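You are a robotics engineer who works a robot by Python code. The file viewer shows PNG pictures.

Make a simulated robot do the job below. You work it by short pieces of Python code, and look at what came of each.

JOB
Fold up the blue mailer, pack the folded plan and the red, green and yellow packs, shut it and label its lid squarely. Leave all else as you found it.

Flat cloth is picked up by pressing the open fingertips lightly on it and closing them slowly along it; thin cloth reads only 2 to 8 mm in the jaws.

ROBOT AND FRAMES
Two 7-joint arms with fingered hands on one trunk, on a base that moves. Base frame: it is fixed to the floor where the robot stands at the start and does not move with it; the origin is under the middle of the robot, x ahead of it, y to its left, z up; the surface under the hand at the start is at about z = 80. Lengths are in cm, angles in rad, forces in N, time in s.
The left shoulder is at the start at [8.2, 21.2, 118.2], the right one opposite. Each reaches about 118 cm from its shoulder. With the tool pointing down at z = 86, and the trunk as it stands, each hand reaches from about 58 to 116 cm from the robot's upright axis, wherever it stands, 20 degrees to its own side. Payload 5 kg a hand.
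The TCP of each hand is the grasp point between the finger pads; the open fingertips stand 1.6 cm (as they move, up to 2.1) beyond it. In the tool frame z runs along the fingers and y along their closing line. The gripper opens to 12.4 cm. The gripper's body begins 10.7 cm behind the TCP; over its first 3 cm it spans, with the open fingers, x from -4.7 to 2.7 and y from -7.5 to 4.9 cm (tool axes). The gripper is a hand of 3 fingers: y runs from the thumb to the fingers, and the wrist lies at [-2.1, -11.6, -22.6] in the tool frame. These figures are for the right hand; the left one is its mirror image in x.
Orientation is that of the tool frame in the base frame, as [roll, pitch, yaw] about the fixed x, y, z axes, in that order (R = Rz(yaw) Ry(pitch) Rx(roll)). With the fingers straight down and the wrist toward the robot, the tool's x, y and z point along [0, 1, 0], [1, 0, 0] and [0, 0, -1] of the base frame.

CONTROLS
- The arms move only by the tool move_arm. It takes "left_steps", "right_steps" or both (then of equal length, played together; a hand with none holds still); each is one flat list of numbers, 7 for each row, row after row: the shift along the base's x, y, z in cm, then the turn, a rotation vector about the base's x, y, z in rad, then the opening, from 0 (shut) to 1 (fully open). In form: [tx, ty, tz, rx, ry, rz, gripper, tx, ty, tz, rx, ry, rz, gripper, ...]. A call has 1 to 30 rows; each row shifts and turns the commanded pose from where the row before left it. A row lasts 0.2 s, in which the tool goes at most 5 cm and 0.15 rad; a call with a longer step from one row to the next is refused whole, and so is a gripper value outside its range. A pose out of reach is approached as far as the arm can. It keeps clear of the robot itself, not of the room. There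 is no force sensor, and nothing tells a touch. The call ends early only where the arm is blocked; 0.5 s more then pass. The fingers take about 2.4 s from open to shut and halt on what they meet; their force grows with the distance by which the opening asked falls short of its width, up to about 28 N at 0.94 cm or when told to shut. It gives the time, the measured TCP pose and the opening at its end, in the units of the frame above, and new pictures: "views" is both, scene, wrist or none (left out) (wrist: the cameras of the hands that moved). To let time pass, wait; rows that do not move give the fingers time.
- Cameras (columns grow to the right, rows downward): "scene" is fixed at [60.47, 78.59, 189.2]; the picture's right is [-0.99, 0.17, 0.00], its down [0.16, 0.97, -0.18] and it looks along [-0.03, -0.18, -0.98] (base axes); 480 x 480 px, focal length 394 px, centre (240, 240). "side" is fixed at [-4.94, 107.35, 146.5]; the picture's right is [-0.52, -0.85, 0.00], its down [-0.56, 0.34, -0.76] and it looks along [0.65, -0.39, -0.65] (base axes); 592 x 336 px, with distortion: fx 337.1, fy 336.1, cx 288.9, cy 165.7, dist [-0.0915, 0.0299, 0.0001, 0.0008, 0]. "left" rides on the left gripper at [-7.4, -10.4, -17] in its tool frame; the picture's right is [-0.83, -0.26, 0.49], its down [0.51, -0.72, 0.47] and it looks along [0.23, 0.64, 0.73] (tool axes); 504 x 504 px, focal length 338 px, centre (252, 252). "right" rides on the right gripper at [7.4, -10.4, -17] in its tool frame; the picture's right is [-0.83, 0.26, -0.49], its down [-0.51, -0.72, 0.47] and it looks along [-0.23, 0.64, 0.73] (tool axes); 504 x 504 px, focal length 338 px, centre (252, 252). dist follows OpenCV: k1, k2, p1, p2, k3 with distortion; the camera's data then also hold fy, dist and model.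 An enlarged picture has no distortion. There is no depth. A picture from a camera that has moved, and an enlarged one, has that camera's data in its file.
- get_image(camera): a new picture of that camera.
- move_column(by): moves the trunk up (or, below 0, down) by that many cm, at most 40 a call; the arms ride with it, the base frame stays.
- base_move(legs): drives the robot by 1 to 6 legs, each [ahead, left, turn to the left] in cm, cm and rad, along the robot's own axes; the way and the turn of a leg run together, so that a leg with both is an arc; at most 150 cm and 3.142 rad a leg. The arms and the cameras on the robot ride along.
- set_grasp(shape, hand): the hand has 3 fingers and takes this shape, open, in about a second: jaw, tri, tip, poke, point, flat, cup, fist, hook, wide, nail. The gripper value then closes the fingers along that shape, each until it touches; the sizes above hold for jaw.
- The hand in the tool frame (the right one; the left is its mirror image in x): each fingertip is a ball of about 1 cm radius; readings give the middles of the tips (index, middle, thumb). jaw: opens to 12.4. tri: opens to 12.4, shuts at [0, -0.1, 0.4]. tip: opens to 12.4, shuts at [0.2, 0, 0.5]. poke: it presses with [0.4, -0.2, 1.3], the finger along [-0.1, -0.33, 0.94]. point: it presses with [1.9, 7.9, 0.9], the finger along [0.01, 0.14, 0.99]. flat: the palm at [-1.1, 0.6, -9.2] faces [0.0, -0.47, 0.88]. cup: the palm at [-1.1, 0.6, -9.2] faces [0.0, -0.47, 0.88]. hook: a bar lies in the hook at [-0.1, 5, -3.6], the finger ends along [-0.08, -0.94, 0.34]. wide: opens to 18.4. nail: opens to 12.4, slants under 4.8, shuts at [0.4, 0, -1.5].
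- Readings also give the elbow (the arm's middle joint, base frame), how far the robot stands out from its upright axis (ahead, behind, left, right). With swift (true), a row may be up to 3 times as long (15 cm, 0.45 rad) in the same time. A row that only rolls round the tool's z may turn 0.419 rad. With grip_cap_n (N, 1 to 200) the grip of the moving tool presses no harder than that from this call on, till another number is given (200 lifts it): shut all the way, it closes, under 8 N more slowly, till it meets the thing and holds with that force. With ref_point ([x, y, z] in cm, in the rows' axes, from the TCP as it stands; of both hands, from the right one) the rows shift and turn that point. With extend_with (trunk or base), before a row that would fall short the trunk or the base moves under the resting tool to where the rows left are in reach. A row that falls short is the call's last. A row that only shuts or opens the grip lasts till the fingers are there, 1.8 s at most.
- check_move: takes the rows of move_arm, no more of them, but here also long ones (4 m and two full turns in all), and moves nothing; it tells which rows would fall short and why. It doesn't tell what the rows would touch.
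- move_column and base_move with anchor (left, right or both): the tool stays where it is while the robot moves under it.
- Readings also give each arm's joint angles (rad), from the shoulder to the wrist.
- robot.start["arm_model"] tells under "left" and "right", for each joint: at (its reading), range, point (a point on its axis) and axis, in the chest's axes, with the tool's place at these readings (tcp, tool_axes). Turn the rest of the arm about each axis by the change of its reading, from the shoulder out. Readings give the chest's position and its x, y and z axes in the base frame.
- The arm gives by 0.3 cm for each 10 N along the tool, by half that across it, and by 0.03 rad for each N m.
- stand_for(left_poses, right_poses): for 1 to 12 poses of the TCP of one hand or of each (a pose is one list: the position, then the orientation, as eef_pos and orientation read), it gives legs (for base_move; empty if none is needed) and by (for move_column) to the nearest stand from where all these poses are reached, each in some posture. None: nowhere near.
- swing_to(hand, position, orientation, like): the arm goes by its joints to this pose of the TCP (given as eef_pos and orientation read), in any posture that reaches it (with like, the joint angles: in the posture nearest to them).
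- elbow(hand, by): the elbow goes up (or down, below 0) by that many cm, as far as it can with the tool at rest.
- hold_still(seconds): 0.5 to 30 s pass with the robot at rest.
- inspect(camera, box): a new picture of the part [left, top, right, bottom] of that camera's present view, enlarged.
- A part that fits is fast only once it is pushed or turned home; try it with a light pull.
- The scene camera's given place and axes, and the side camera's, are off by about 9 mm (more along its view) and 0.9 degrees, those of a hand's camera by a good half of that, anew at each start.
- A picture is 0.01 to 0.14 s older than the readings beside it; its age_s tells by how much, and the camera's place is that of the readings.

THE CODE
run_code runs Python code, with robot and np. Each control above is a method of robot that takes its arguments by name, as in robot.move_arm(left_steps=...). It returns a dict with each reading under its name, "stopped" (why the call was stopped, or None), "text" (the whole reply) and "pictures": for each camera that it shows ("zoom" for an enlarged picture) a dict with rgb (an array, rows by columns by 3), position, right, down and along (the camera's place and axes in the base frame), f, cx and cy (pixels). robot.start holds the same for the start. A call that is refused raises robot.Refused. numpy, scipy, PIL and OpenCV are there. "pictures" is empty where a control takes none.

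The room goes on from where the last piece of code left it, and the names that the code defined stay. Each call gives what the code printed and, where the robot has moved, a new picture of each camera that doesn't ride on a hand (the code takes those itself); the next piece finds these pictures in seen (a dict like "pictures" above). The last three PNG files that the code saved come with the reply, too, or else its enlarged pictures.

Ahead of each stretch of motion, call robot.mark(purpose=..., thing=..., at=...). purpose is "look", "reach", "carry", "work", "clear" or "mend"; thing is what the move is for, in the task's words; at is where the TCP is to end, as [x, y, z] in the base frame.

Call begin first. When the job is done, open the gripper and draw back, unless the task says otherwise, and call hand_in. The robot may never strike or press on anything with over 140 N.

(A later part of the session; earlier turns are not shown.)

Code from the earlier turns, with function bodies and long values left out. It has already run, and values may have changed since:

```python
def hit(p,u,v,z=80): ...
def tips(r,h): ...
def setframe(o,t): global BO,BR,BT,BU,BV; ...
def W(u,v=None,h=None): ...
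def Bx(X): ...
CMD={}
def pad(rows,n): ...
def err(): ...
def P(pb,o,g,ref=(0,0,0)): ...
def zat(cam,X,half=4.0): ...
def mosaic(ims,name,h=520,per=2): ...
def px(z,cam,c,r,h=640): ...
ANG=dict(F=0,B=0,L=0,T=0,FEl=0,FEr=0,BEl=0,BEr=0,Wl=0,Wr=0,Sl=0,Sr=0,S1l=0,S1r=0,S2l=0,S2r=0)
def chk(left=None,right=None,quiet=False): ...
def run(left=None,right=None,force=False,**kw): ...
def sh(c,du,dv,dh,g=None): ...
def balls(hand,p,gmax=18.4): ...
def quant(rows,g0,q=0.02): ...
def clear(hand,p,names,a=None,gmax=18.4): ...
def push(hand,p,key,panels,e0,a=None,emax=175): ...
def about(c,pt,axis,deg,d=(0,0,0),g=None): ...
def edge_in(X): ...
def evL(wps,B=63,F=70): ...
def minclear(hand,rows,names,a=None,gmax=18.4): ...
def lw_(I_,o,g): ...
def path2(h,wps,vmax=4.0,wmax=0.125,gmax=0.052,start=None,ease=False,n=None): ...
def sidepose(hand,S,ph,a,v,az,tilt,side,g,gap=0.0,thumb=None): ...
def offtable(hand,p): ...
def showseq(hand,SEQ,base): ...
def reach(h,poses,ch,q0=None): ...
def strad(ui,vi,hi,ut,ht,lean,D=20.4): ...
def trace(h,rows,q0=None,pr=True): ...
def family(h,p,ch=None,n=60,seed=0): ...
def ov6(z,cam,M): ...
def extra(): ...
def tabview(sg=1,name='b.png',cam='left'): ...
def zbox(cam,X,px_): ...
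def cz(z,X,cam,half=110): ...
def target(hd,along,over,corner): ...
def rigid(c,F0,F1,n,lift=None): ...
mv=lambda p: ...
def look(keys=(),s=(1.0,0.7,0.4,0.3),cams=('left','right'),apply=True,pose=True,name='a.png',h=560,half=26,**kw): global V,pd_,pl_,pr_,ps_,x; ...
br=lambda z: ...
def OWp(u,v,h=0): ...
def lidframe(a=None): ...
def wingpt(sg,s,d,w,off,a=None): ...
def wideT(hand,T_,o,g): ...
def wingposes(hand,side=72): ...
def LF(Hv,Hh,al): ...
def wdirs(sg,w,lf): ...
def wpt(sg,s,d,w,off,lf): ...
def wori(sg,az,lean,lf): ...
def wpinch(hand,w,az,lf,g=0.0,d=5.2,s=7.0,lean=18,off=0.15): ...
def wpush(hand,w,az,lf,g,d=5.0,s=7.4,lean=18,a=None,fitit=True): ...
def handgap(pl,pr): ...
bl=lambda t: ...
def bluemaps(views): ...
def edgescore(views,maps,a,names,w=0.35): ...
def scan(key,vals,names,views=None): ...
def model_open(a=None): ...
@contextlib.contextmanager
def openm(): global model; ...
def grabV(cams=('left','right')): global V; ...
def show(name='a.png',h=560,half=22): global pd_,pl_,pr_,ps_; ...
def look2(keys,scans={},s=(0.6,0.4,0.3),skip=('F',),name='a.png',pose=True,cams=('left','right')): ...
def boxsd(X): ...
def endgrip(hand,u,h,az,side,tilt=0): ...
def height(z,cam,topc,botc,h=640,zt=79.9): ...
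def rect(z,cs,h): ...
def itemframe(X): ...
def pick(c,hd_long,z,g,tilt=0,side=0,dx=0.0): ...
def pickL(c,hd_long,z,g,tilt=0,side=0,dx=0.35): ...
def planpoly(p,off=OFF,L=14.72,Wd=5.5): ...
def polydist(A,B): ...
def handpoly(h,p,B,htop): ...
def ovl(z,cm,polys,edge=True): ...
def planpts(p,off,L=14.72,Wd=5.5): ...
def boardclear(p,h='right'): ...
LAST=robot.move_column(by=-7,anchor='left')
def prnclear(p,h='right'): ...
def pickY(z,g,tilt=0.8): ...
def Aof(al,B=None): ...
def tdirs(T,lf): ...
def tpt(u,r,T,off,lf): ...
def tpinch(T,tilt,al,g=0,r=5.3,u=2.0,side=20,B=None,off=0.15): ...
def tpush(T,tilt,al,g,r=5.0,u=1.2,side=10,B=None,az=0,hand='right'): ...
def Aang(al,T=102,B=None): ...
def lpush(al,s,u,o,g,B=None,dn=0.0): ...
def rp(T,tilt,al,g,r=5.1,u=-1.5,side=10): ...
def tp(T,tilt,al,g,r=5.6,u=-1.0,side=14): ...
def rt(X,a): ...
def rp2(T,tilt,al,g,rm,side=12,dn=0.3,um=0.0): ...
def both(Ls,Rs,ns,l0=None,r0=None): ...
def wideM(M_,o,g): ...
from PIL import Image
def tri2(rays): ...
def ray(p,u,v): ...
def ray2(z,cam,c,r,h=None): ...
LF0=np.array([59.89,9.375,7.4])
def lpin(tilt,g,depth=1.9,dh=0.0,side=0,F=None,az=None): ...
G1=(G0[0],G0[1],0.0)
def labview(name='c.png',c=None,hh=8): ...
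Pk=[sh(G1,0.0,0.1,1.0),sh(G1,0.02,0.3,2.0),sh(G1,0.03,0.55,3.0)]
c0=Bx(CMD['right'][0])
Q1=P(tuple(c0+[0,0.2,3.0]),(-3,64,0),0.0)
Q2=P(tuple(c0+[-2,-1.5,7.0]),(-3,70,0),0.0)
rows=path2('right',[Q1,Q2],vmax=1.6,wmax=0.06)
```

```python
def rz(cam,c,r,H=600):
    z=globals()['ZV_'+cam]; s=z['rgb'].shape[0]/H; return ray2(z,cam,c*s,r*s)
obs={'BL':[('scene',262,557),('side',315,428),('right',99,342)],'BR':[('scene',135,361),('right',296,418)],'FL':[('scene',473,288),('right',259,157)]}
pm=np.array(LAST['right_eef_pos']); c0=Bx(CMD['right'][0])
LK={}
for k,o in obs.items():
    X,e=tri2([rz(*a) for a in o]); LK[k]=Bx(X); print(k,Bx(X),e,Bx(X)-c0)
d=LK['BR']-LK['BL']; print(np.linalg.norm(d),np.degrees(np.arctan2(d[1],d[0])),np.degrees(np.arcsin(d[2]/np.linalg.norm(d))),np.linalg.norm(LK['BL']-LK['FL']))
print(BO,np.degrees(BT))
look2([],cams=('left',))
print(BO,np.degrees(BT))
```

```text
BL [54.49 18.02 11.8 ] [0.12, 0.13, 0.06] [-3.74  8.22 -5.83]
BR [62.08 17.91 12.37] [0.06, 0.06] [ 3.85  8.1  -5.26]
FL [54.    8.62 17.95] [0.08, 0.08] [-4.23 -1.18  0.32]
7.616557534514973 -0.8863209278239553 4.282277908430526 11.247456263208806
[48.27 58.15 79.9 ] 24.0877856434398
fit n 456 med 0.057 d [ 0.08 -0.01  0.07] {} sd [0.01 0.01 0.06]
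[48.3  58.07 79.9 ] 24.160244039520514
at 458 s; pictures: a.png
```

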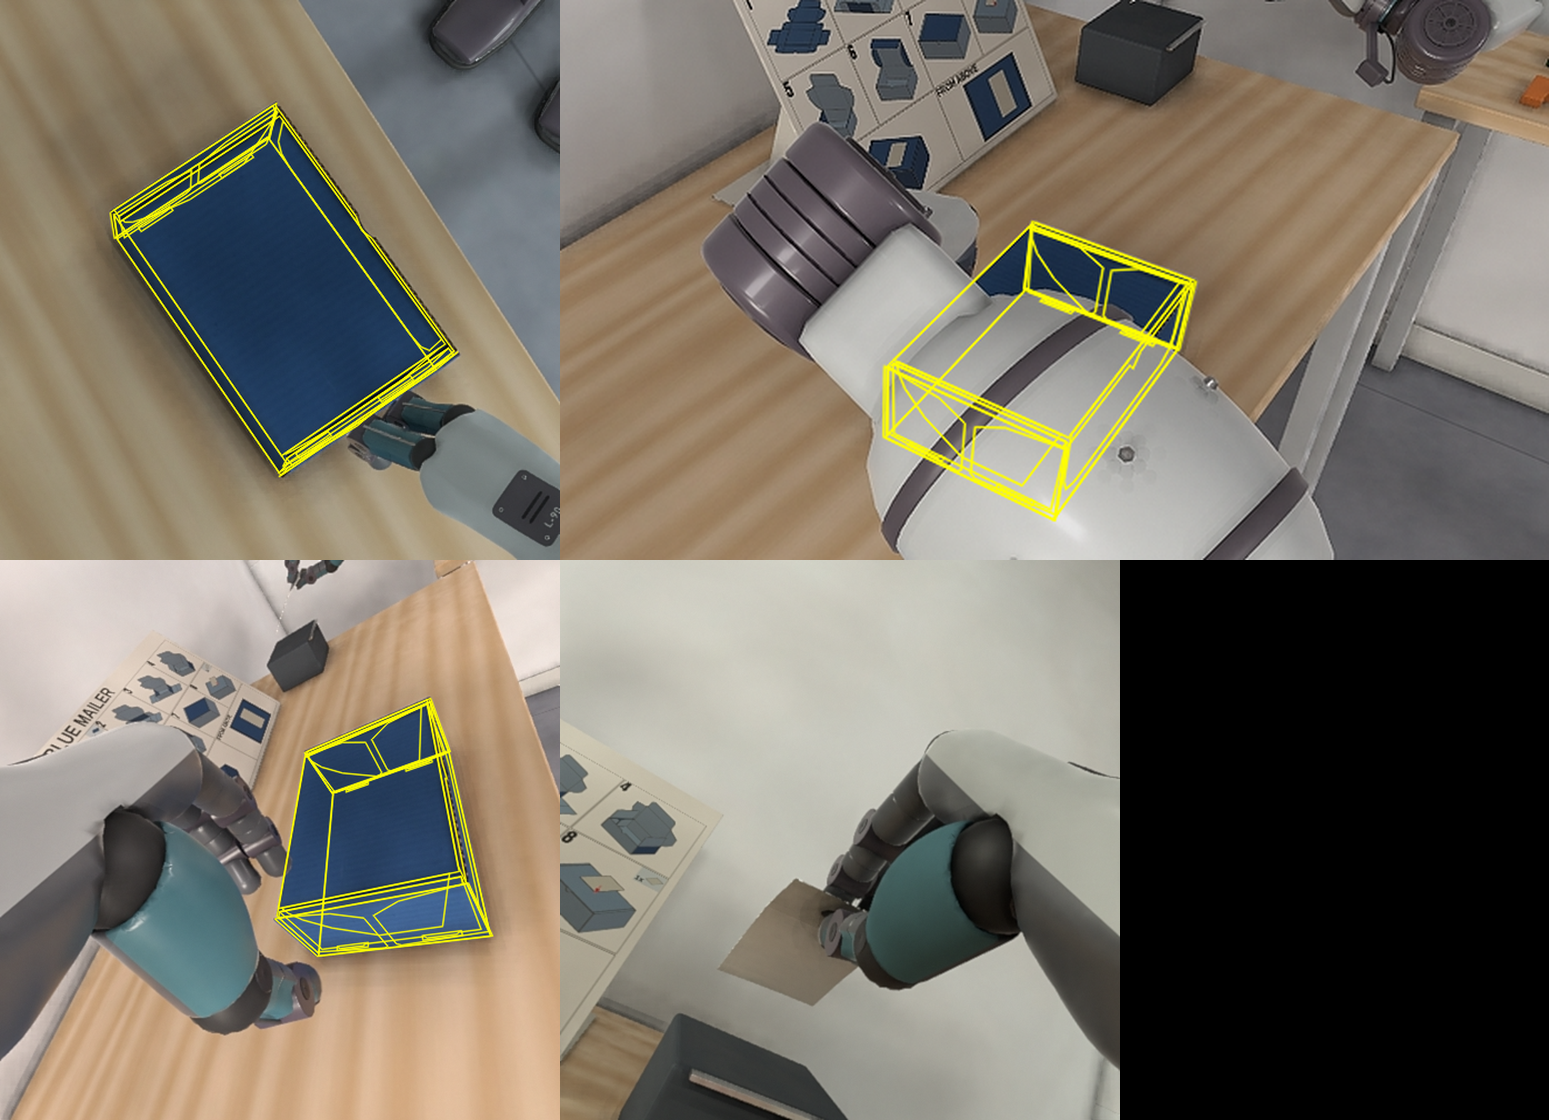

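```python
from scipy.spatial.transform import Rotation as Rot_
d0=(LK['BR']-LK['BL']); d0/=np.linalg.norm(d0)
far0=(LK['BR']+LK['BL'])/2-c0
ax=np.cross(d0,[1,0,0]); Rfix=Rot_.from_rotvec(ax/np.linalg.norm(ax)*np.arcsin(np.linalg.norm(ax))).as_matrix()
Rh0=BR.T@CMD['right'][1]
def Rlay(dt): return Rot_.from_rotvec([np.radians(dt),0,0]).as_matrix()@Rfix
def lay(pb,dt=0,g=0.0): return (W(np.array(pb,float)),BR@Rlay(dt)@Rh0,g)
DT=4
far1=Rlay(DT)@far0; print(far0,far1)
TF=np.array([2.0,5.7,8.05])
hov=TF-far1+[0,0,1.6]
WP=[lay((48,4.5,19.5),1),lay((25,-2,19),3),lay((8,hov[1],hov[2]+1.8),DT),lay(hov,DT)]
rows=path2('right',WP,vmax=4.2,ease=True)
for p in rows[::2]: print(Bx(p[0]))
print(len(rows),hov); trace('right',rows); chk(right=rows)
ANG.update(F=90,B=89,L=92,T=90)
for dt in (-4,0,4):
  for hh in (10.2,10.6):
    print(dt,hh,clear('right',lay((2,-3.8,hh),dt),['L','F']))
```

```text
[ 0.06  8.16 -5.55] [-0.48  8.53 -4.95]
[56.19  8.58 18.15]
[48.83  4.85 19.48]
[41.05  1.92 19.45]
[32.92 -0.44 19.27]
[24.76 -2.03 18.99]
[16.5  -2.67 18.08]
[ 8.25 -2.82 16.45]
[ 2.48 -2.83 14.6 ]
15 [ 2.48 -2.83 14.6 ]
[ 0.56  1.47 -0.72  2.03 -1.03 -1.19  2.32] 0.002 [ 84. -44.  37.]
[ 0.57  1.44 -0.72  2.11 -1.02 -1.23  2.25] 0.0 [ 83. -44.  36.]
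[ 0.58  1.39 -0.72  2.17 -1.01 -1.26  2.17] 0.0 [ 83. -44.  34.]
[ 0.59  1.32 -0.73  2.22 -1.03 -1.29  2.07] 0.0 [ 82. -44.  30.]
[ 0.61  1.23 -0.75  2.26 -1.05 -1.31  1.96] 0.0 [ 80. -43.  26.]
[ 0.64  1.13 -0.78  2.28 -1.08 -1.32  1.86] 0.0 [ 78. -43.  22.]
[ 0.67  1.03 -0.81  2.29 -1.11 -1.34  1.76] 0.0 [ 75. -42.  18.]
[ 0.7   0.93 -0.85  2.29 -1.14 -1.35  1.67] 0.0 [ 72. -41.  15.]
[ 0.74  0.83 -0.89  2.27 -1.18 -1.36  1.59] 0.0 [ 68. -40.  12.]
[ 0.77  0.73 -0.93  2.24 -1.22 -1.37  1.53] 0.0 [ 64. -39.   9.]
[ 0.8   0.63 -0.97  2.19 -1.26 -1.37  1.49] 0.0 [ 60. -38.   7.]
[ 0.82  0.54 -1.    2.12 -1.29 -1.38  1.47] 0.0 [ 56. -38.   5.]
[ 0.85  0.46 -1.03  2.05 -1.33 -1.38  1.46] 0.0 [ 52. -37.   4.]
[ 0.87  0.38 -1.06  1.97 -1.36 -1.39  1.46] 0.0 [ 48. -37.   3.]
[ 0.87  0.34 -1.07  1.93 -1.38 -1.4   1.47] 0.0 [ 46. -37.   2.]
CHECK: every row is in reach
-4 10.2 {'L': (0.18, 'tdist', [1.9, -3.8, 7.7]), 'F': (0.78, 'tprox', [1.8, -7.9, 7.9])}
-4 10.6 {'L': (0.58, 'tdist', [1.9, -3.8, 7.7]), 'F': (1.17, 'tprox', [1.8, -7.9, 7.9])}
0 10.2 {'L': (0.18, 'tdist', [1.9, -3.7, 7.7]), 'F': (0.52, 'tprox', [1.8, -7.9, 7.9])}
0 10.6 {'L': (0.58, 'tdist', [1.9, -3.7, 7.7]), 'F': (0.92, 'tprox', [1.8, -7.9, 7.9])}
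4 10.2 {'L': (0.19, 'tdist', [1.9, -3.6, 7.7]), 'F': (0.27, 'tprox', [1.8, -7.9, 7.9])}
4 10.6 {'L': (0.59, 'tdist', [1.9, -3.6, 7.7]), 'F': (0.67, 'tprox', [1.8, -7.9, 7.9])}
at 458 s; pictures: scene, side
```

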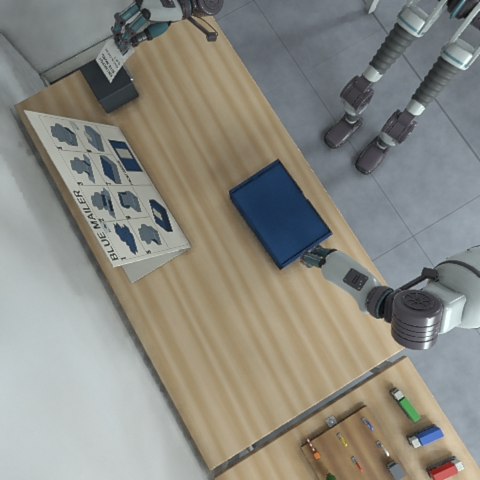

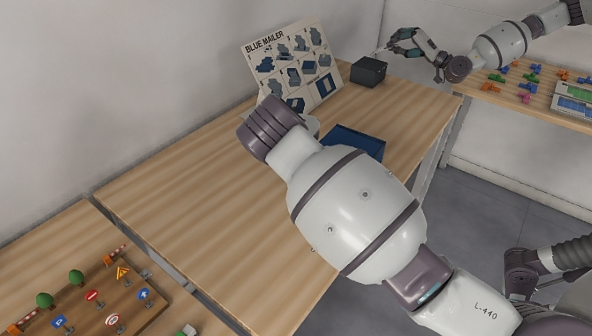

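```python
hov=TF-far1+[0.3,0,2.0]
WP=[lay((48,4.5,21),1),lay((25,-2,20.5),3),lay((8,hov[1],hov[2]+2.2),DT),lay(hov,DT)]
rows=path2('right',WP,vmax=4.0,ease=True)
robot.mark(purpose='carry',thing="the label, to the mailer's lid",at=[float(x) for x in lay((2.5,-3.8,10.5),0)[0]])
run(right=rows)
print(err(),LAST['right_finger_gap'],LAST['stopped'])
def labview(name='c.png',c=None,hh=8,cams=('scene','left','right')):
    ims=[]
    for cam in cams:
        z=zat(cam,W(np.array(c,float)),hh); ims.append(z['rgb']); globals()['ZV_'+cam]=z
    mosaic(ims,name,800,2)
labview('b.png',(2,1,11),8)
```

```text
l meas-cmd B [-0.29  0.24  0.14] rot [-0.03  0.41  0.55]
r meas-cmd B [-0.49 -0.07  0.04] rot [-0.11 -0.41 -0.31]
None 0.12 None
at 462 s; pictures: scene, side, b.png
```

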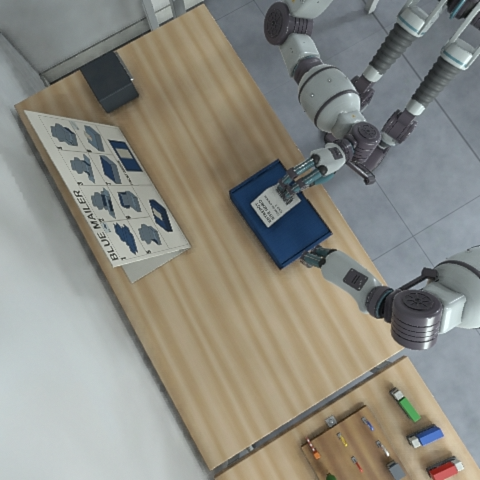

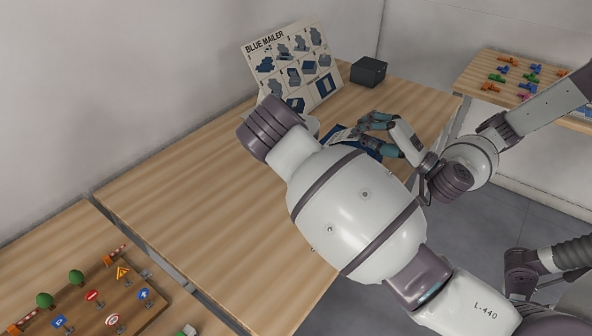

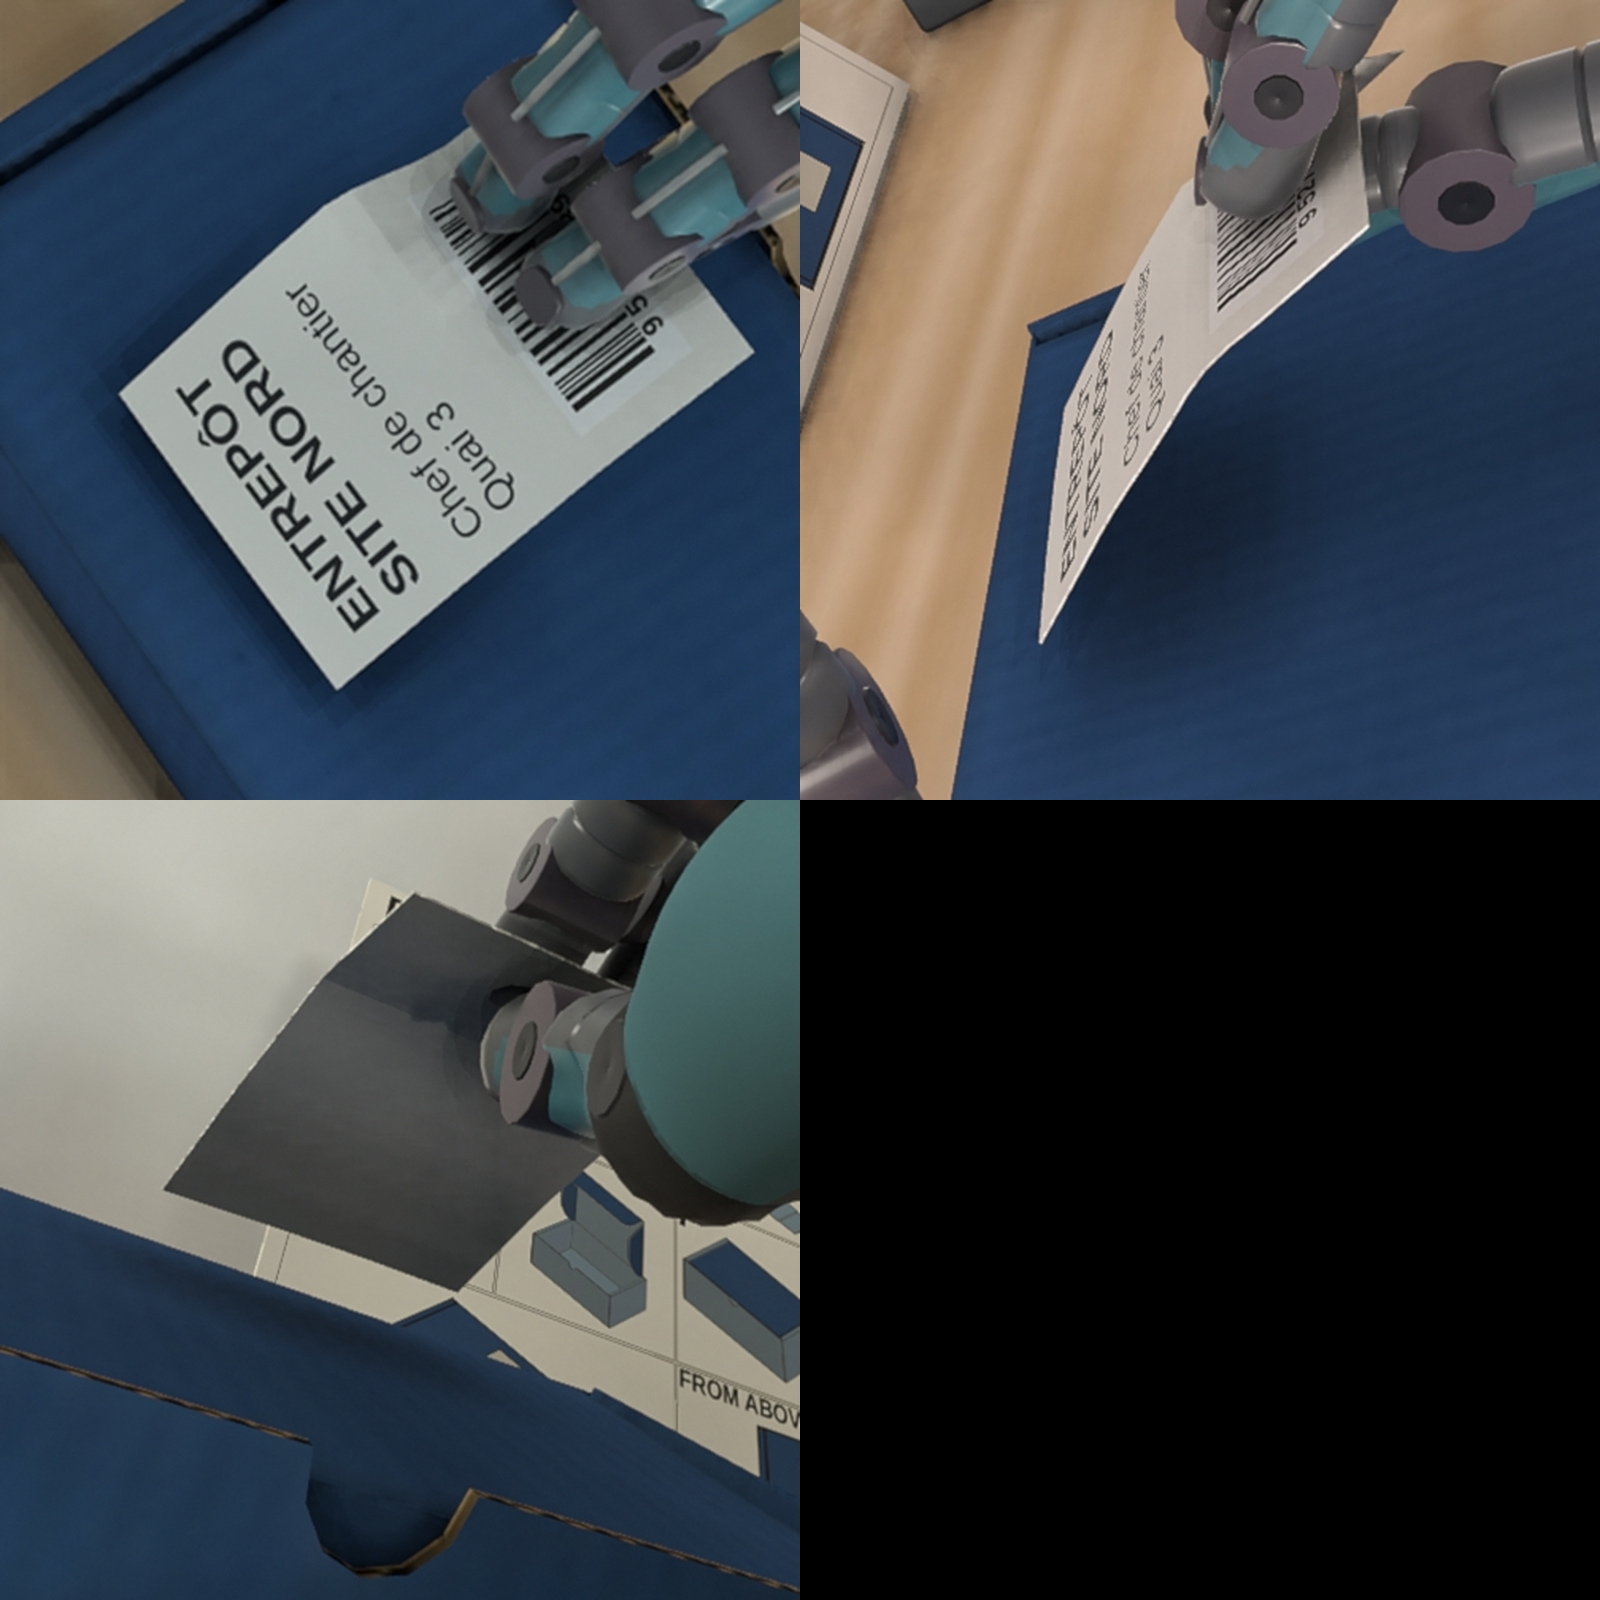

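```python
obs={'BL':[('scene',337,690),('left',241,644),('right',163,389)],'BR':[('scene',118,393),('left',263,411),('right',458,492)],'FL':[('scene',755,351),('left',569,226),('right',416,92)]}
c1=Bx(CMD['right'][0]); print(c1)
for k,o in obs.items():
    X,e=tri2([rz(*a,800) for a in o]); LK[k]=Bx(X); print(k,Bx(X),e,Bx(X)-c1, Bx(hit(*px(ZV_scene,'scene',o[0][1],o[0][2],800),X[2])))
d=LK['BR']-LK['BL']; print(np.linalg.norm(d),'yaw',np.degrees(np.arctan2(d[1],d[0])),'roll',np.degrees(np.arcsin(d[2]/np.linalg.norm(d))))
e_=LK['BL']-LK['FL']; print(np.linalg.norm(e_),'side yaw',np.degrees(np.arctan2(-e_[0],e_[1])))
# box top edges in the overhead picture, for the same camera errors
zb=zat('scene',W(np.array([0,0,8.])),15); ZBT=zb
Image.fromarray(br(zb)).resize((1200,1200),Image.BICUBIC).save('c.png')
```

```text
[ 2.78 -2.83 15.  ]
BL [-1.77  5.17  9.51] [0.03, 0.03, 0.03] [-4.56  7.99 -5.49] [-1.79  5.19  9.51]
BR [5.78 5.41 9.6 ] [0.04, 0.03, 0.02] [ 3.    8.24 -5.39] [5.82 5.39 9.6 ]
FL [-1.6  -4.34 15.44] [0.01, 0.01, 0.02] [-4.39 -1.51  0.44] [-1.6  -4.35 15.44]
7.559056093091187 yaw 1.8364214028396761 roll 0.7054351179452891
11.204348716066736 side yaw 1.0182364953491652
at 462 s; pictures: c.png
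```

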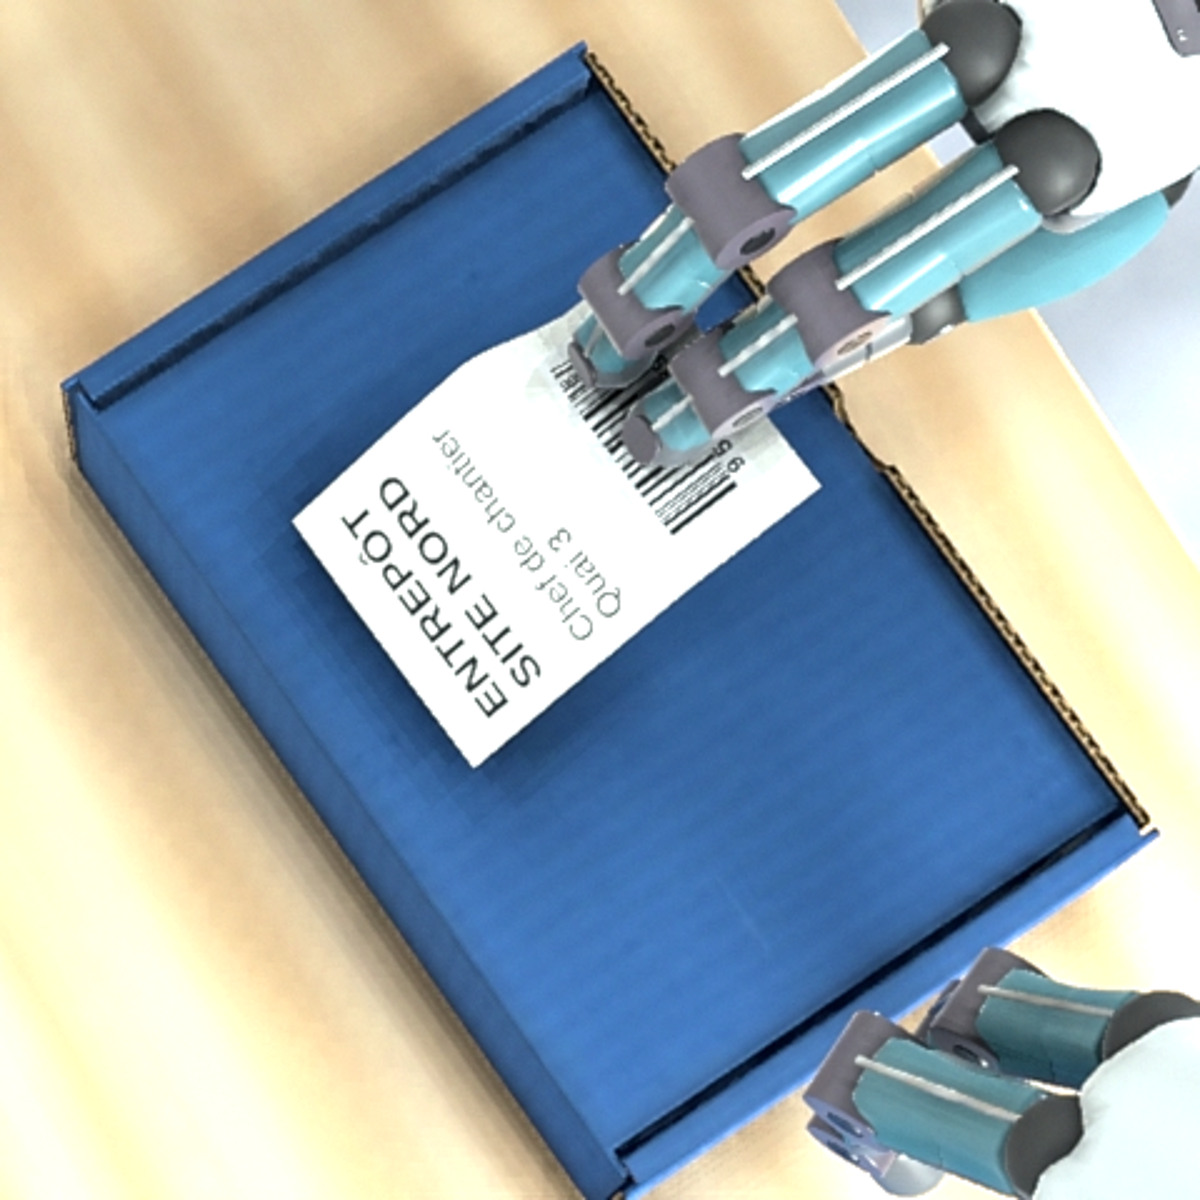

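```python
for c_,r_ in [(62,385),(583,41),(1159,832),(97,412),(620,1152),(1122,812)]: print(Bx(hit(*px(zb,'scene',c_,r_,1200),79.9+8.05)))
Rh1=BR.T@CMD['right'][1]
Rcor=Rot_.from_rotvec([0,0,np.radians(-1.6)]).as_matrix()@Rot_.from_rotvec([0,np.radians(0.7),0]).as_matrix()
farm=(LK['BR']+LK['BL'])/2; far2=Rcor@(farm-c1); print(far2,np.linalg.norm(far2[1:]))
def lay2(pb,dt=0,g=0.0): return (W(np.array(pb,float)),BR@Rot_.from_rotvec([np.radians(dt),0,0]).as_matrix()@Rcor@Rh1,g)
TF=np.array([2.0,5.7,8.02])
A1=TF-far2+[0,0,0.6]; A2=TF-far2
print(A1,A2)
Lch=np.linalg.norm(far2[1:])
for hh in (13,12,11,10.6): print(hh,5.7-np.sqrt(Lch**2-(hh-8.02)**2))
print([Bx(t) for t in tips(LAST,'right')])
for o in [(-70,10,0),(-70,0,0),(-60,5,0)]:
    p=P((1.5,3.6,9.4),o,0.1); print(o,balls('left',p),handgap(p,lay2((2.5,-3.8,10.6),-4)),clear('left',p,['L']))
```

```text
[12.32  7.99  8.05]
[12.36 -8.07  8.05]
[-12.47  -8.09   8.05]
[11.24  7.65  8.05]
[-11.51   7.48   8.05]
[-11.55  -7.63   8.05]
[-0.62  8.13 -5.43] 9.78145627409267
[ 2.62 -2.43 14.05] [ 2.62 -2.43 13.45]
13 -2.7188174253862316
12 -3.2351265711229216
11 -3.6164632152972542
10.6 -3.735066870032605
[array([ 1.55, -2.39, 15.58]), array([ 3.93, -2.37, 15.52]), array([ 2.27, -2.87, 14.16])]
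(-70, 10, 0) [[ 3.61  3.46  9.32]
 [ 2.8   5.77  9.33]
 [-0.27  2.95  8.65]] (4.2, 'tprox', 'idist') {'L': (-0.35, 'tdist', [-0.3, 3.0, 7.9])}
(-70, 0, 0) [[ 3.57  3.45  8.99]
 [ 2.76  5.76  8.99]
 [-0.37  2.92  8.99]] (4.1, 'tprox', 'idist') {'L': (-0.05, 'mdist', [2.7, 5.8, 7.9])}
(-60, 5, 0) [[ 3.59  3.82  9.16]
 [ 2.39  5.96  9.16]
 [-0.19  2.63  8.82]] (3.7, 'tprox', 'idist') {'L': (-0.18, 'tdist', [-0.2, 2.7, 7.8])}
at 462 s; pictures: none, as the robot has not moved
```

```python
rows=path2('right',[lay2(A1)],n=2)+[lay2(A1+[0,0,-0.35]),lay2(A2),lay2((2.62,-2.72,13.0),-0.5),lay2((2.62,-3.0,12.5),-1),lay2((2.62,-3.25,11.95),-2)]
run(right=rows)
print(err(),LAST['right_finger_gap'],LAST['stopped'])
labview('b.png',(2,1,9.5),8)
```

```text
l meas-cmd B [-0.29  0.23  0.13] rot [-0.03  0.41  0.55]
r meas-cmd B [-0.17 -0.09  0.15] rot [-0.02 -0.12 -0.02]
None 0.12 None
at 463 s; pictures: scene, side, b.png
```

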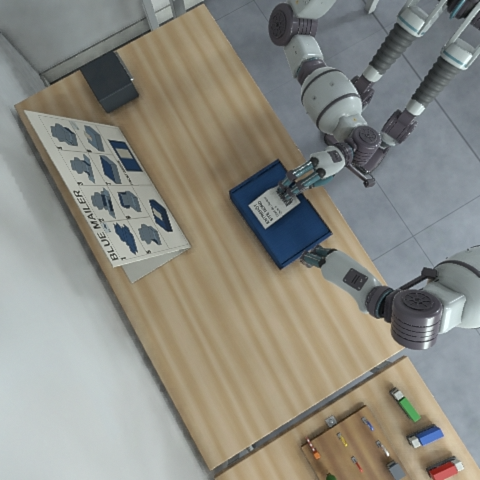

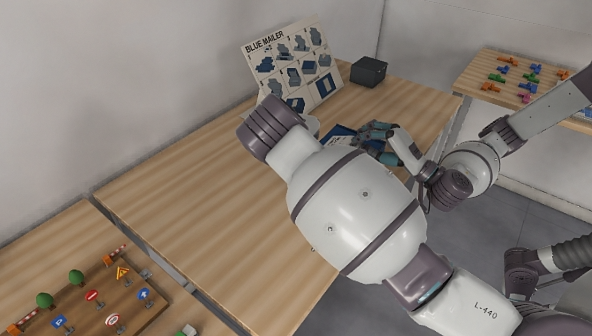

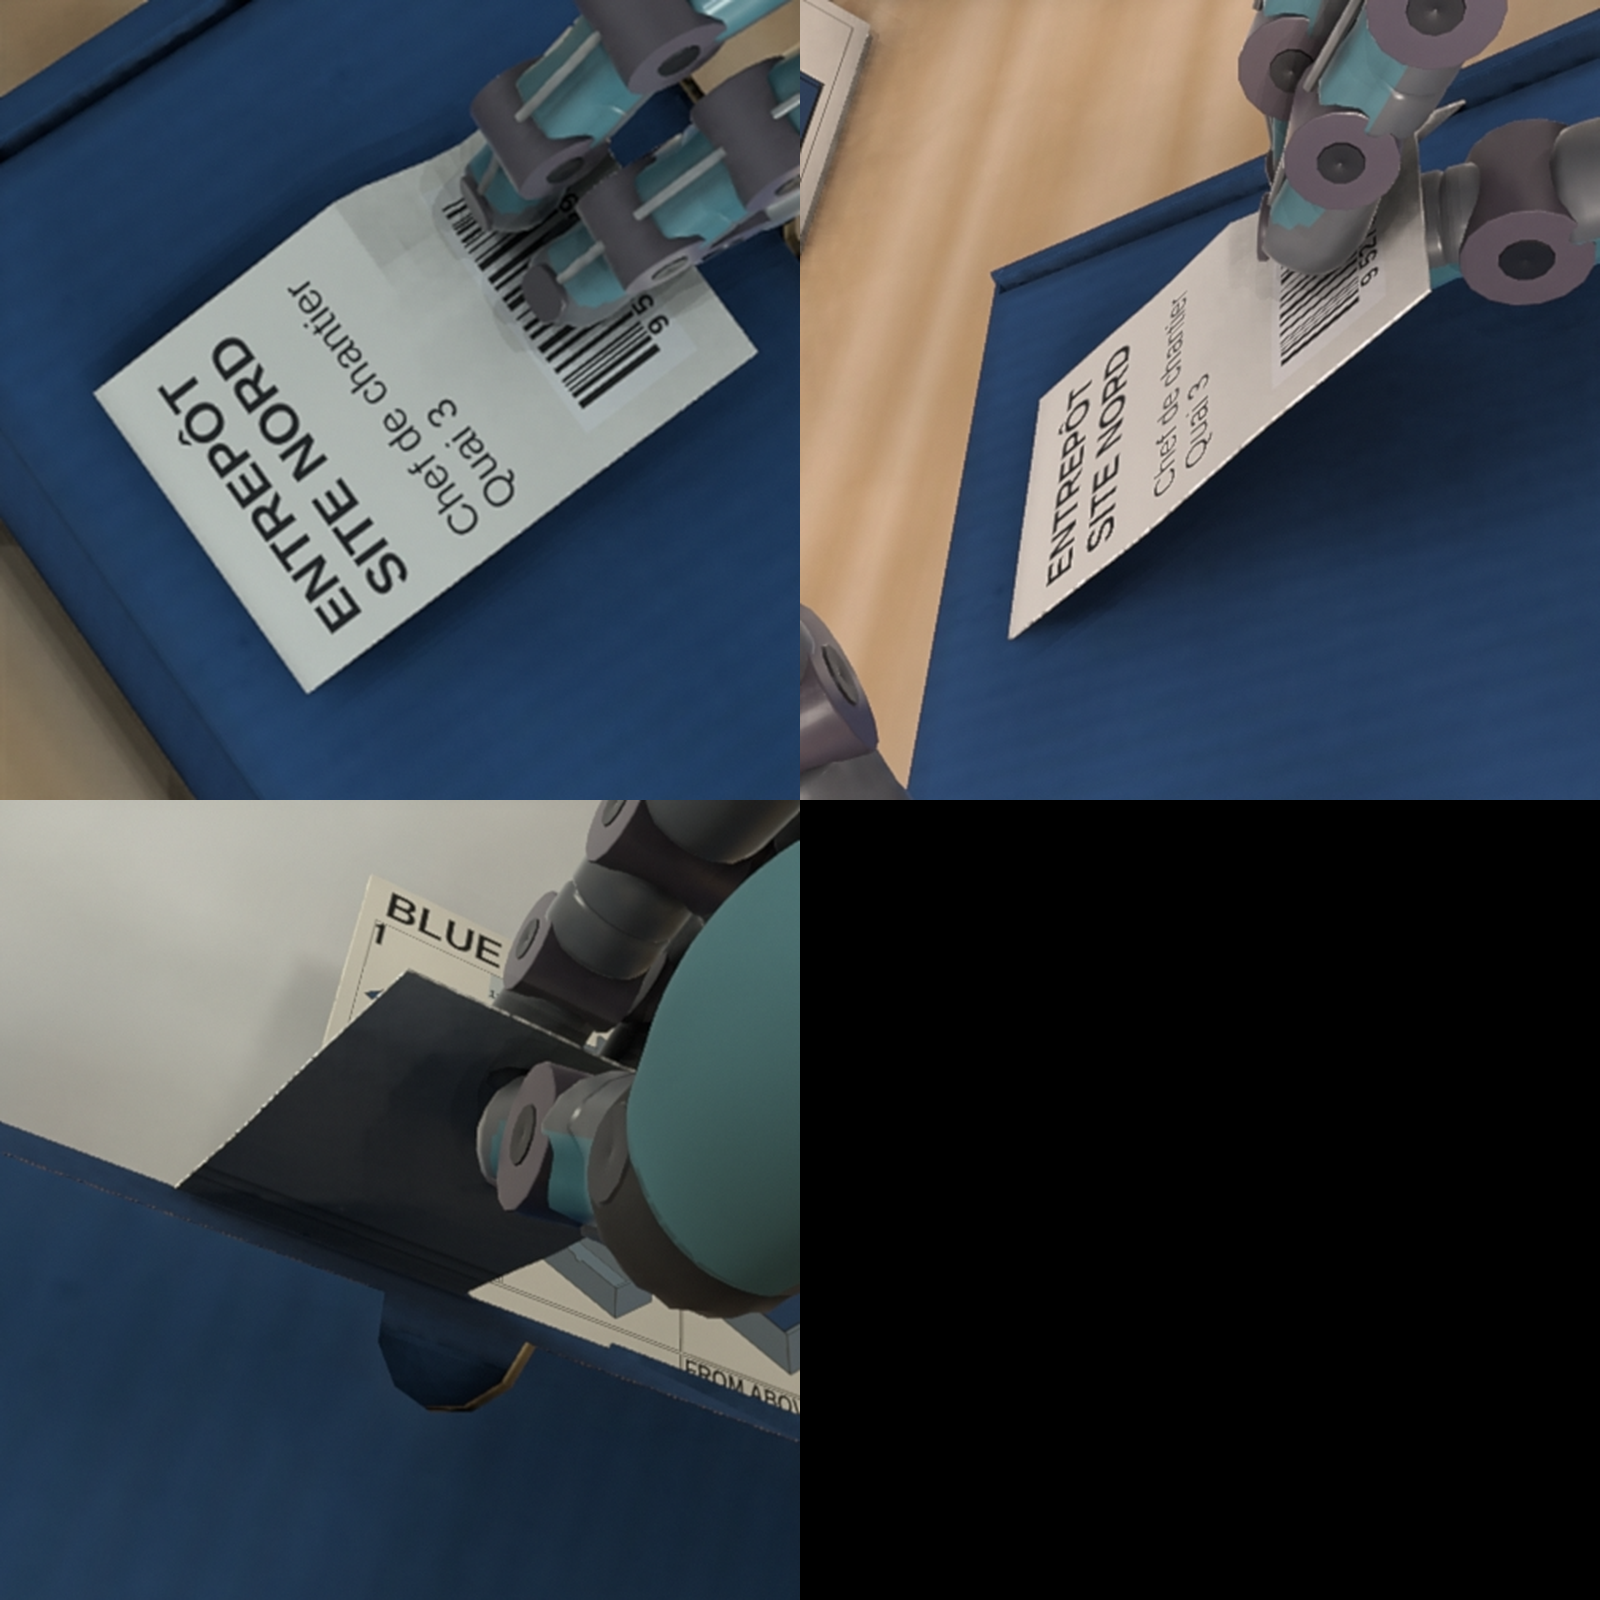

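```python
obs={'BL':[('scene',307,693),('left',209,639),('right',176,388)],'BR':[('scene',93,393),('left',239,401),('right',469,495)],'FL':[('scene',758,351),('left',631,291),('right',408,170)]}
c1=Bx(CMD['right'][0]); print(c1)
for k,o in obs.items():
    X,e=tri2([rz(*a,800) for a in o]); LK[k]=Bx(X); print(k,Bx(X),e,Bx(X)-c1)
d=LK['BR']-LK['BL']; print(np.linalg.norm(d),'yaw',np.degrees(np.arctan2(d[1],d[0])),'roll',np.degrees(np.arcsin(d[2]/np.linalg.norm(d))))
e_=LK['BL']-LK['FL']; print(np.linalg.norm(e_),'side yaw',np.degrees(np.arctan2(-e_[0],e_[1])))
```

```text
[ 2.62 -3.25 11.95]
BL [-1.44  5.8   8.21] [0.08, 0.03, 0.1] [-4.06  9.05 -3.74]
BR [6.15 5.86 8.24] [0.09, 0.08, 0.15] [ 3.53  9.11 -3.71]
FL [-1.39 -4.71 12.53] [0.05, 0.03, 0.04] [-4.01 -1.46  0.58]
7.59736696239785 yaw 0.5116735148859619 roll 0.22526434120071864
11.358361641384944 side yaw 0.27805428165582946
at 463 s; pictures: none, as the robot has not moved
```

```python
oL=(-72,2,0)
Lp=P((2.2,3.4,9.6),oL,0.14)
print(balls('left',Lp))
LWp=[P((-10,2,16.5),(-71,8,0),0.22),P((-1,3.4,14),(-72,4,0),0.14),sh(Lp,0,0,1.6)]
rl=path2('left',LWp,vmax=3.2,ease=True)
Rlow=lay2((2.62,-3.55,10.75),-4)
rr=path2('right',[Rlow],n=4); rr=pad(rr,len(rl))
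for pl,pr in zip(rl,rr): print(Bx(pl[0]),handgap(pl,pr))
print(clear('right',Rlow,['L','F']))
trace('left',rl+[Lp]); chk(left=rl+[Lp])
```

```text
[[ 4.62  3.29  9.27]
 [ 3.89  5.63  9.27]
 [-0.03  2.68  9.11]]
[-16.37   0.86  16.97] (12.6, 'imid', 'imid')
[-13.29   1.43  16.8 ] (10.2, 'imid', 'imid')
[-10.23   1.96  16.52] (8.1, 'imid', 'imid')
[-7.15  2.51 16.05] (6.4, 'imid', 'imid')
[-4.07  3.05 15.22] (5.0, 'idist', 'imid')
[-1.24  3.39 14.11] (4.3, 'idist', 'imid')
[ 1.2   3.44 12.29] (4.1, 'tdist', 'idist')
[ 2.2  3.4 11.2] (3.7, 'tdist', 'idist')
{'L': (0.73, 'tdist', [2.5, -3.5, 7.7]), 'F': (1.11, 'tprox', [2.3, -7.9, 7.9])}
[ 1.42  0.7  -0.71  1.47  1.72 -1.4  -0.94] 0.001 [-39. -44.  24.]
[ 1.44  0.66 -0.75  1.49  1.68 -1.39 -0.89] 0.0 [-37. -43.  24.]
[ 1.46  0.62 -0.78  1.5   1.64 -1.39 -0.84] 0.0 [-36. -42.  24.]
[ 1.47  0.59 -0.81  1.51  1.6  -1.38 -0.8 ] 0.0 [-35. -40.  24.]
[ 1.48  0.54 -0.84  1.51  1.56 -1.37 -0.76] 0.0 [-33. -39.  24.]
[ 1.49  0.51 -0.88  1.51  1.52 -1.36 -0.73] 0.0 [-32. -37.  23.]
[ 1.48  0.47 -0.91  1.51  1.48 -1.34 -0.7 ] 0.0 [-31. -37.  23.]
[ 1.47  0.46 -0.92  1.51  1.46 -1.33 -0.69] 0.001 [-30. -36.  22.]
[ 1.46  0.46 -0.93  1.5   1.45 -1.32 -0.71] 0.001 [-30. -37.  22.]
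CHECK: every row is in reach
at 463 s; pictures: scene, side
```

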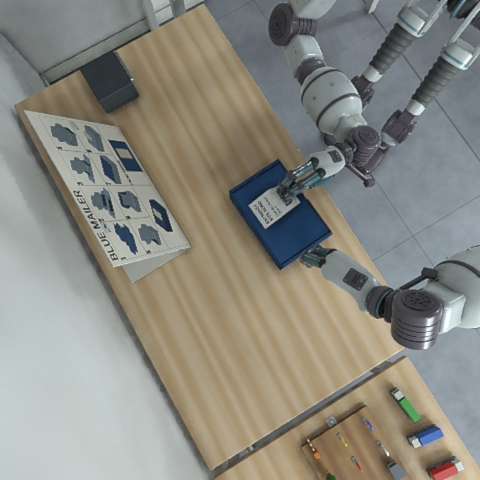

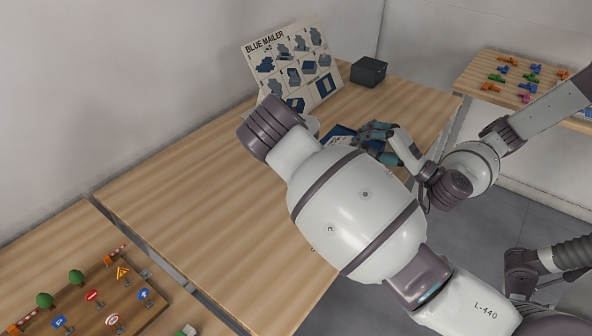

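```python
oL=(-72,0.5,0)
Lp=P((2.4,3.05,9.15),oL,0.14)
LWp=[P((-10,2,16.5),(-71,8,0),0.22),P((-1,3.1,14),(-72,3,0),0.14),sh(Lp,0,0,1.9)]
rl=path2('left',LWp,vmax=3.2,ease=True)+[sh(Lp,0,0,1.1),sh(Lp,0,0,0.5),Lp]
rr=pad(path2('right',[Rlow],n=4),len(rl))
robot.mark(purpose='work',thing="press the label's far end onto the lid",at=[float(x) for x in Lp[0]])
run(left=quant(rl,CMD['left'][2]),right=rr)
print(err(),LAST['right_finger_gap'],LAST['stopped'],[Bx(t) for t in tips(LAST,'left')],[Bx(t) for t in tips(LAST,'right')])
labview('b.png',(2,0,9),8)
```

```text
l meas-cmd B [-0.09  0.03  0.48] rot [-0.13  0.39  0.47]
r meas-cmd B [-0.27  0.04  0.09] rot [-0.18  0.19 -0.01]
None 0.12 None [array([4.64, 3.04, 9.21]), array([4.02, 5.28, 9.24]), array([-0.03,  2.35,  9.37])] [array([ 1.63, -2.95, 11.36]), array([ 4.01, -2.99, 11.24]), array([ 2.31, -3.54,  9.96])]
at 466 s; pictures: scene, side, b.png
```

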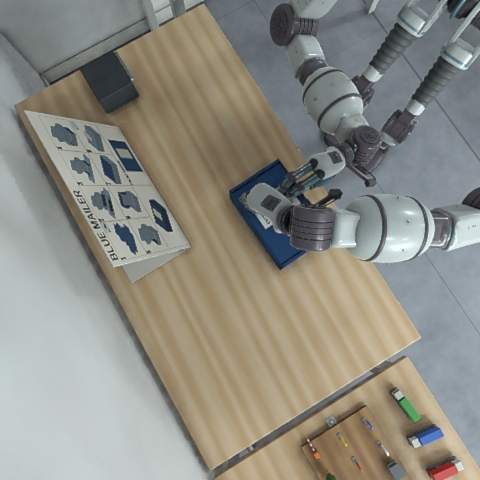

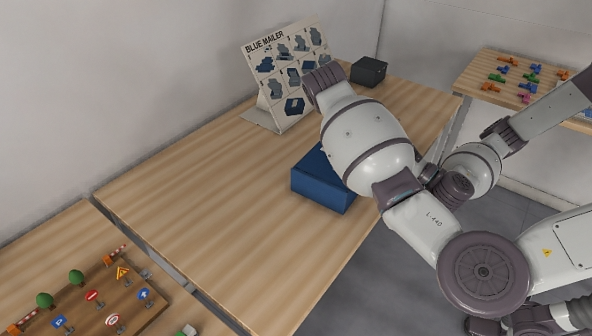

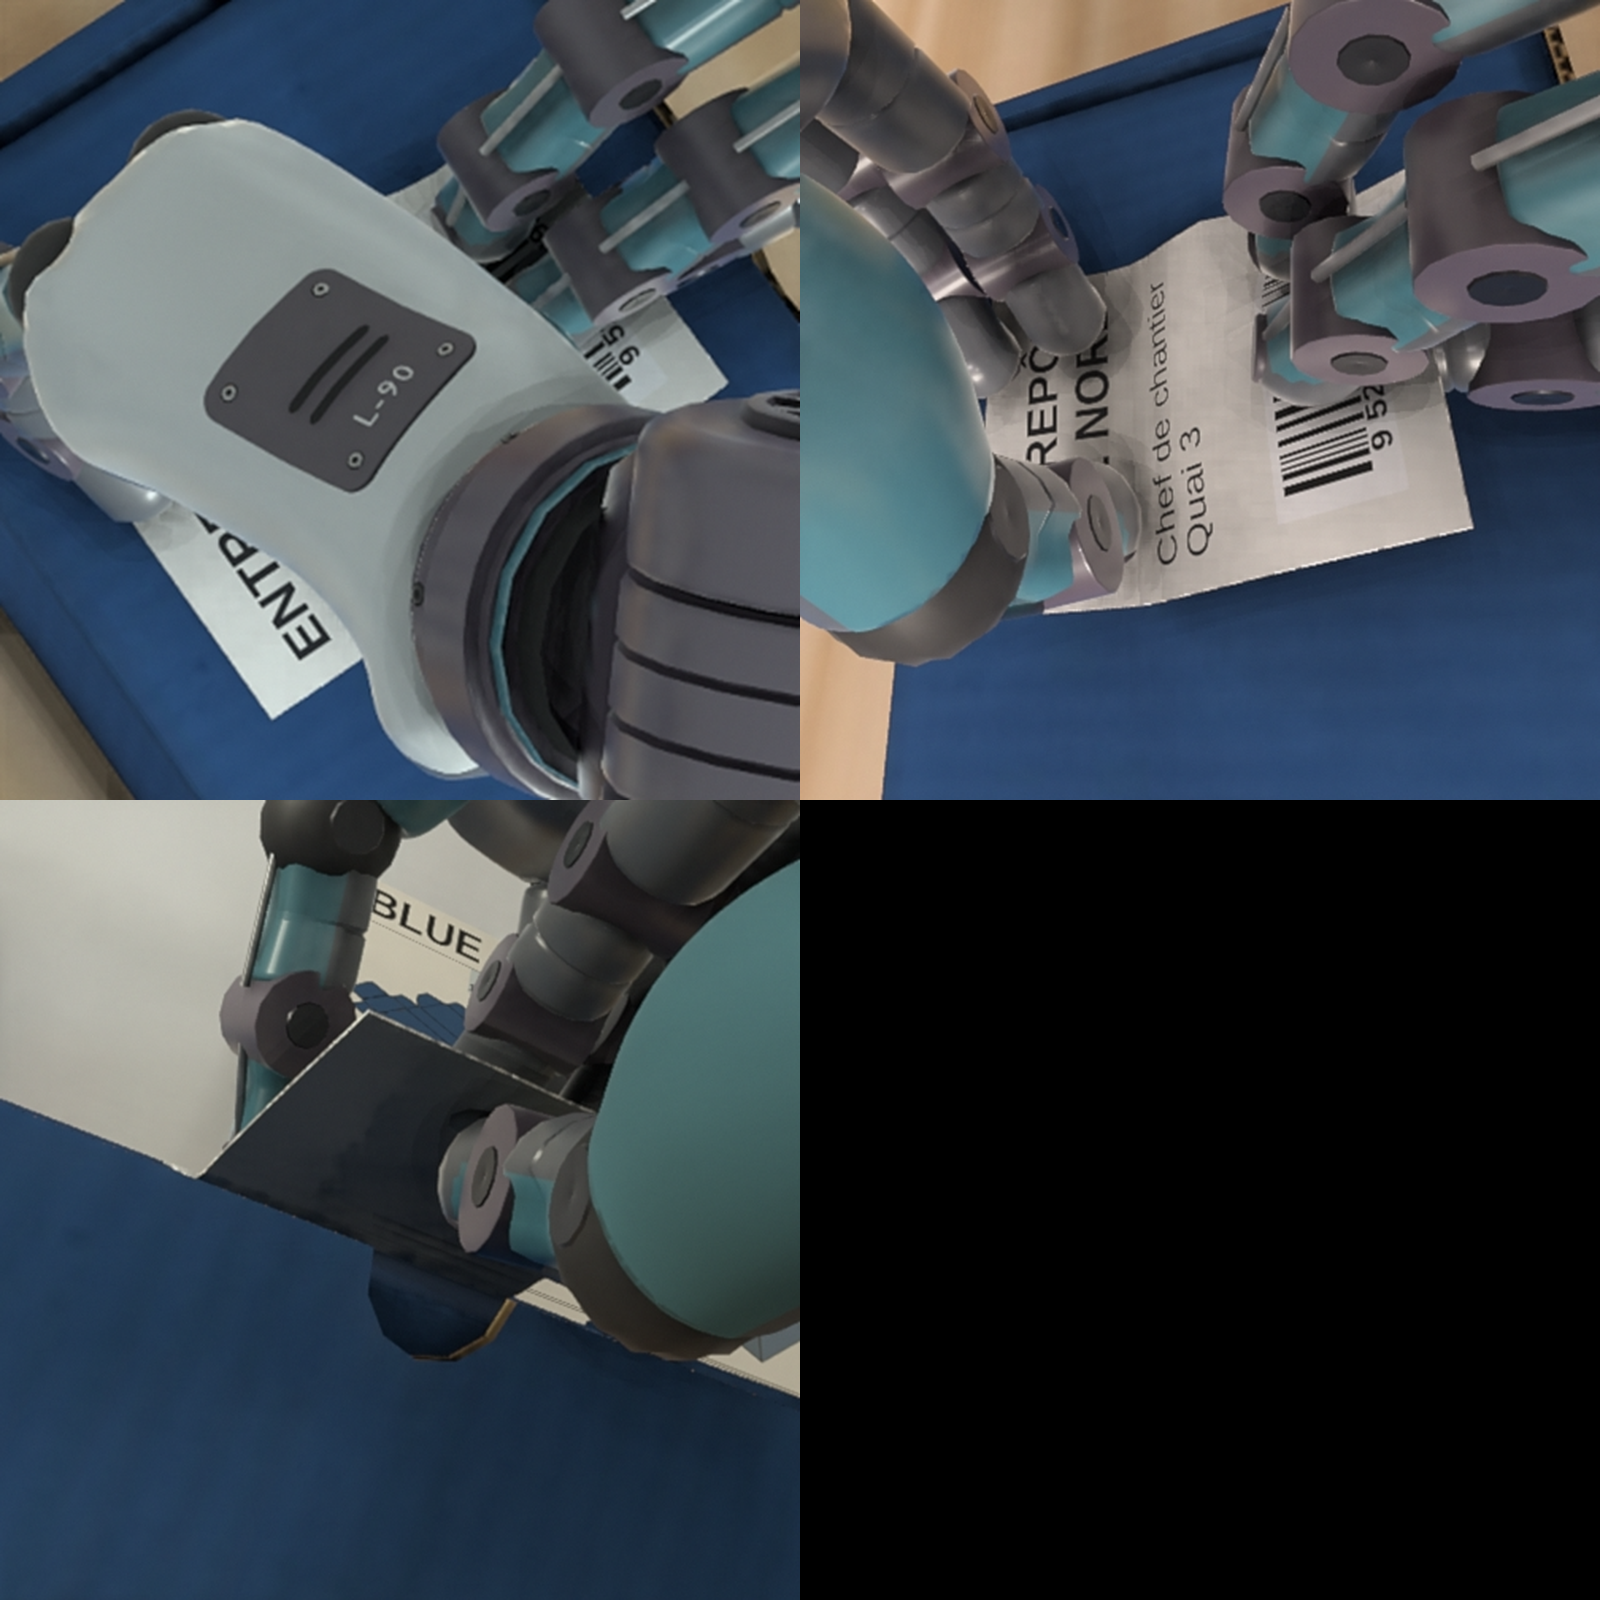

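```python
Ro=(CMD['right'][0],CMD['right'][1],0.06)
Rx=[sh(Ro,0,-1.2,0.05),sh(Ro,0,-2.6,0.05),sh(Ro,0,-4.2,0.1,0.08),sh(Ro,0,-6,0.2,0.1)]
for p in [Ro]+Rx: print(clear('right',p,['L','F']))
robot.mark(purpose='clear',thing="the label's near end",at=[float(x) for x in Rx[-1][0]])
run(right=[Ro]+Rx,grip_cap_n=200)
print(err(),LAST['right_finger_gap'],LAST['stopped'],[Bx(t) for t in tips(LAST,'right')])
labview('b.png',(2,-1,8.5),8)
```

```text
{'L': (0.22, 'tdist', [2.5, -3.7, 7.7]), 'F': (0.75, 'tprox', [2.3, -7.9, 7.9])}
{'L': (0.29, 'tdist', [2.5, -4.9, 7.7]), 'F': (0.58, 'tprox', [2.3, -7.9, 7.9])}
{'L': (0.31, 'tdist', [2.5, -6.3, 7.7]), 'F': (0.35, 'tdist', [2.4, -7.9, 7.9])}
{'L': (0.29, 'tdist', [2.4, -7.5, 7.7]), 'F': (0.0, 'tdist', [2.4, -7.9, 7.9])}
{'L': (1.55, 'tdist', [2.4, -7.5, 7.7]), 'F': (1.09, 'tdist', [2.4, -7.9, 7.9])}
l meas-cmd B [-0.18 -0.07  0.5 ] rot [-0.17  0.69  0.47]
r meas-cmd B [-0.05  0.02  0.28] rot [-0.23  0.25  0.05]
None 1.81 None [array([ 1.97, -8.41, 12.79]), array([ 4.39, -8.57, 12.75]), array([ 2.34, -9.94,  9.06])]
at 469 s; pictures: scene, side, b.png
```

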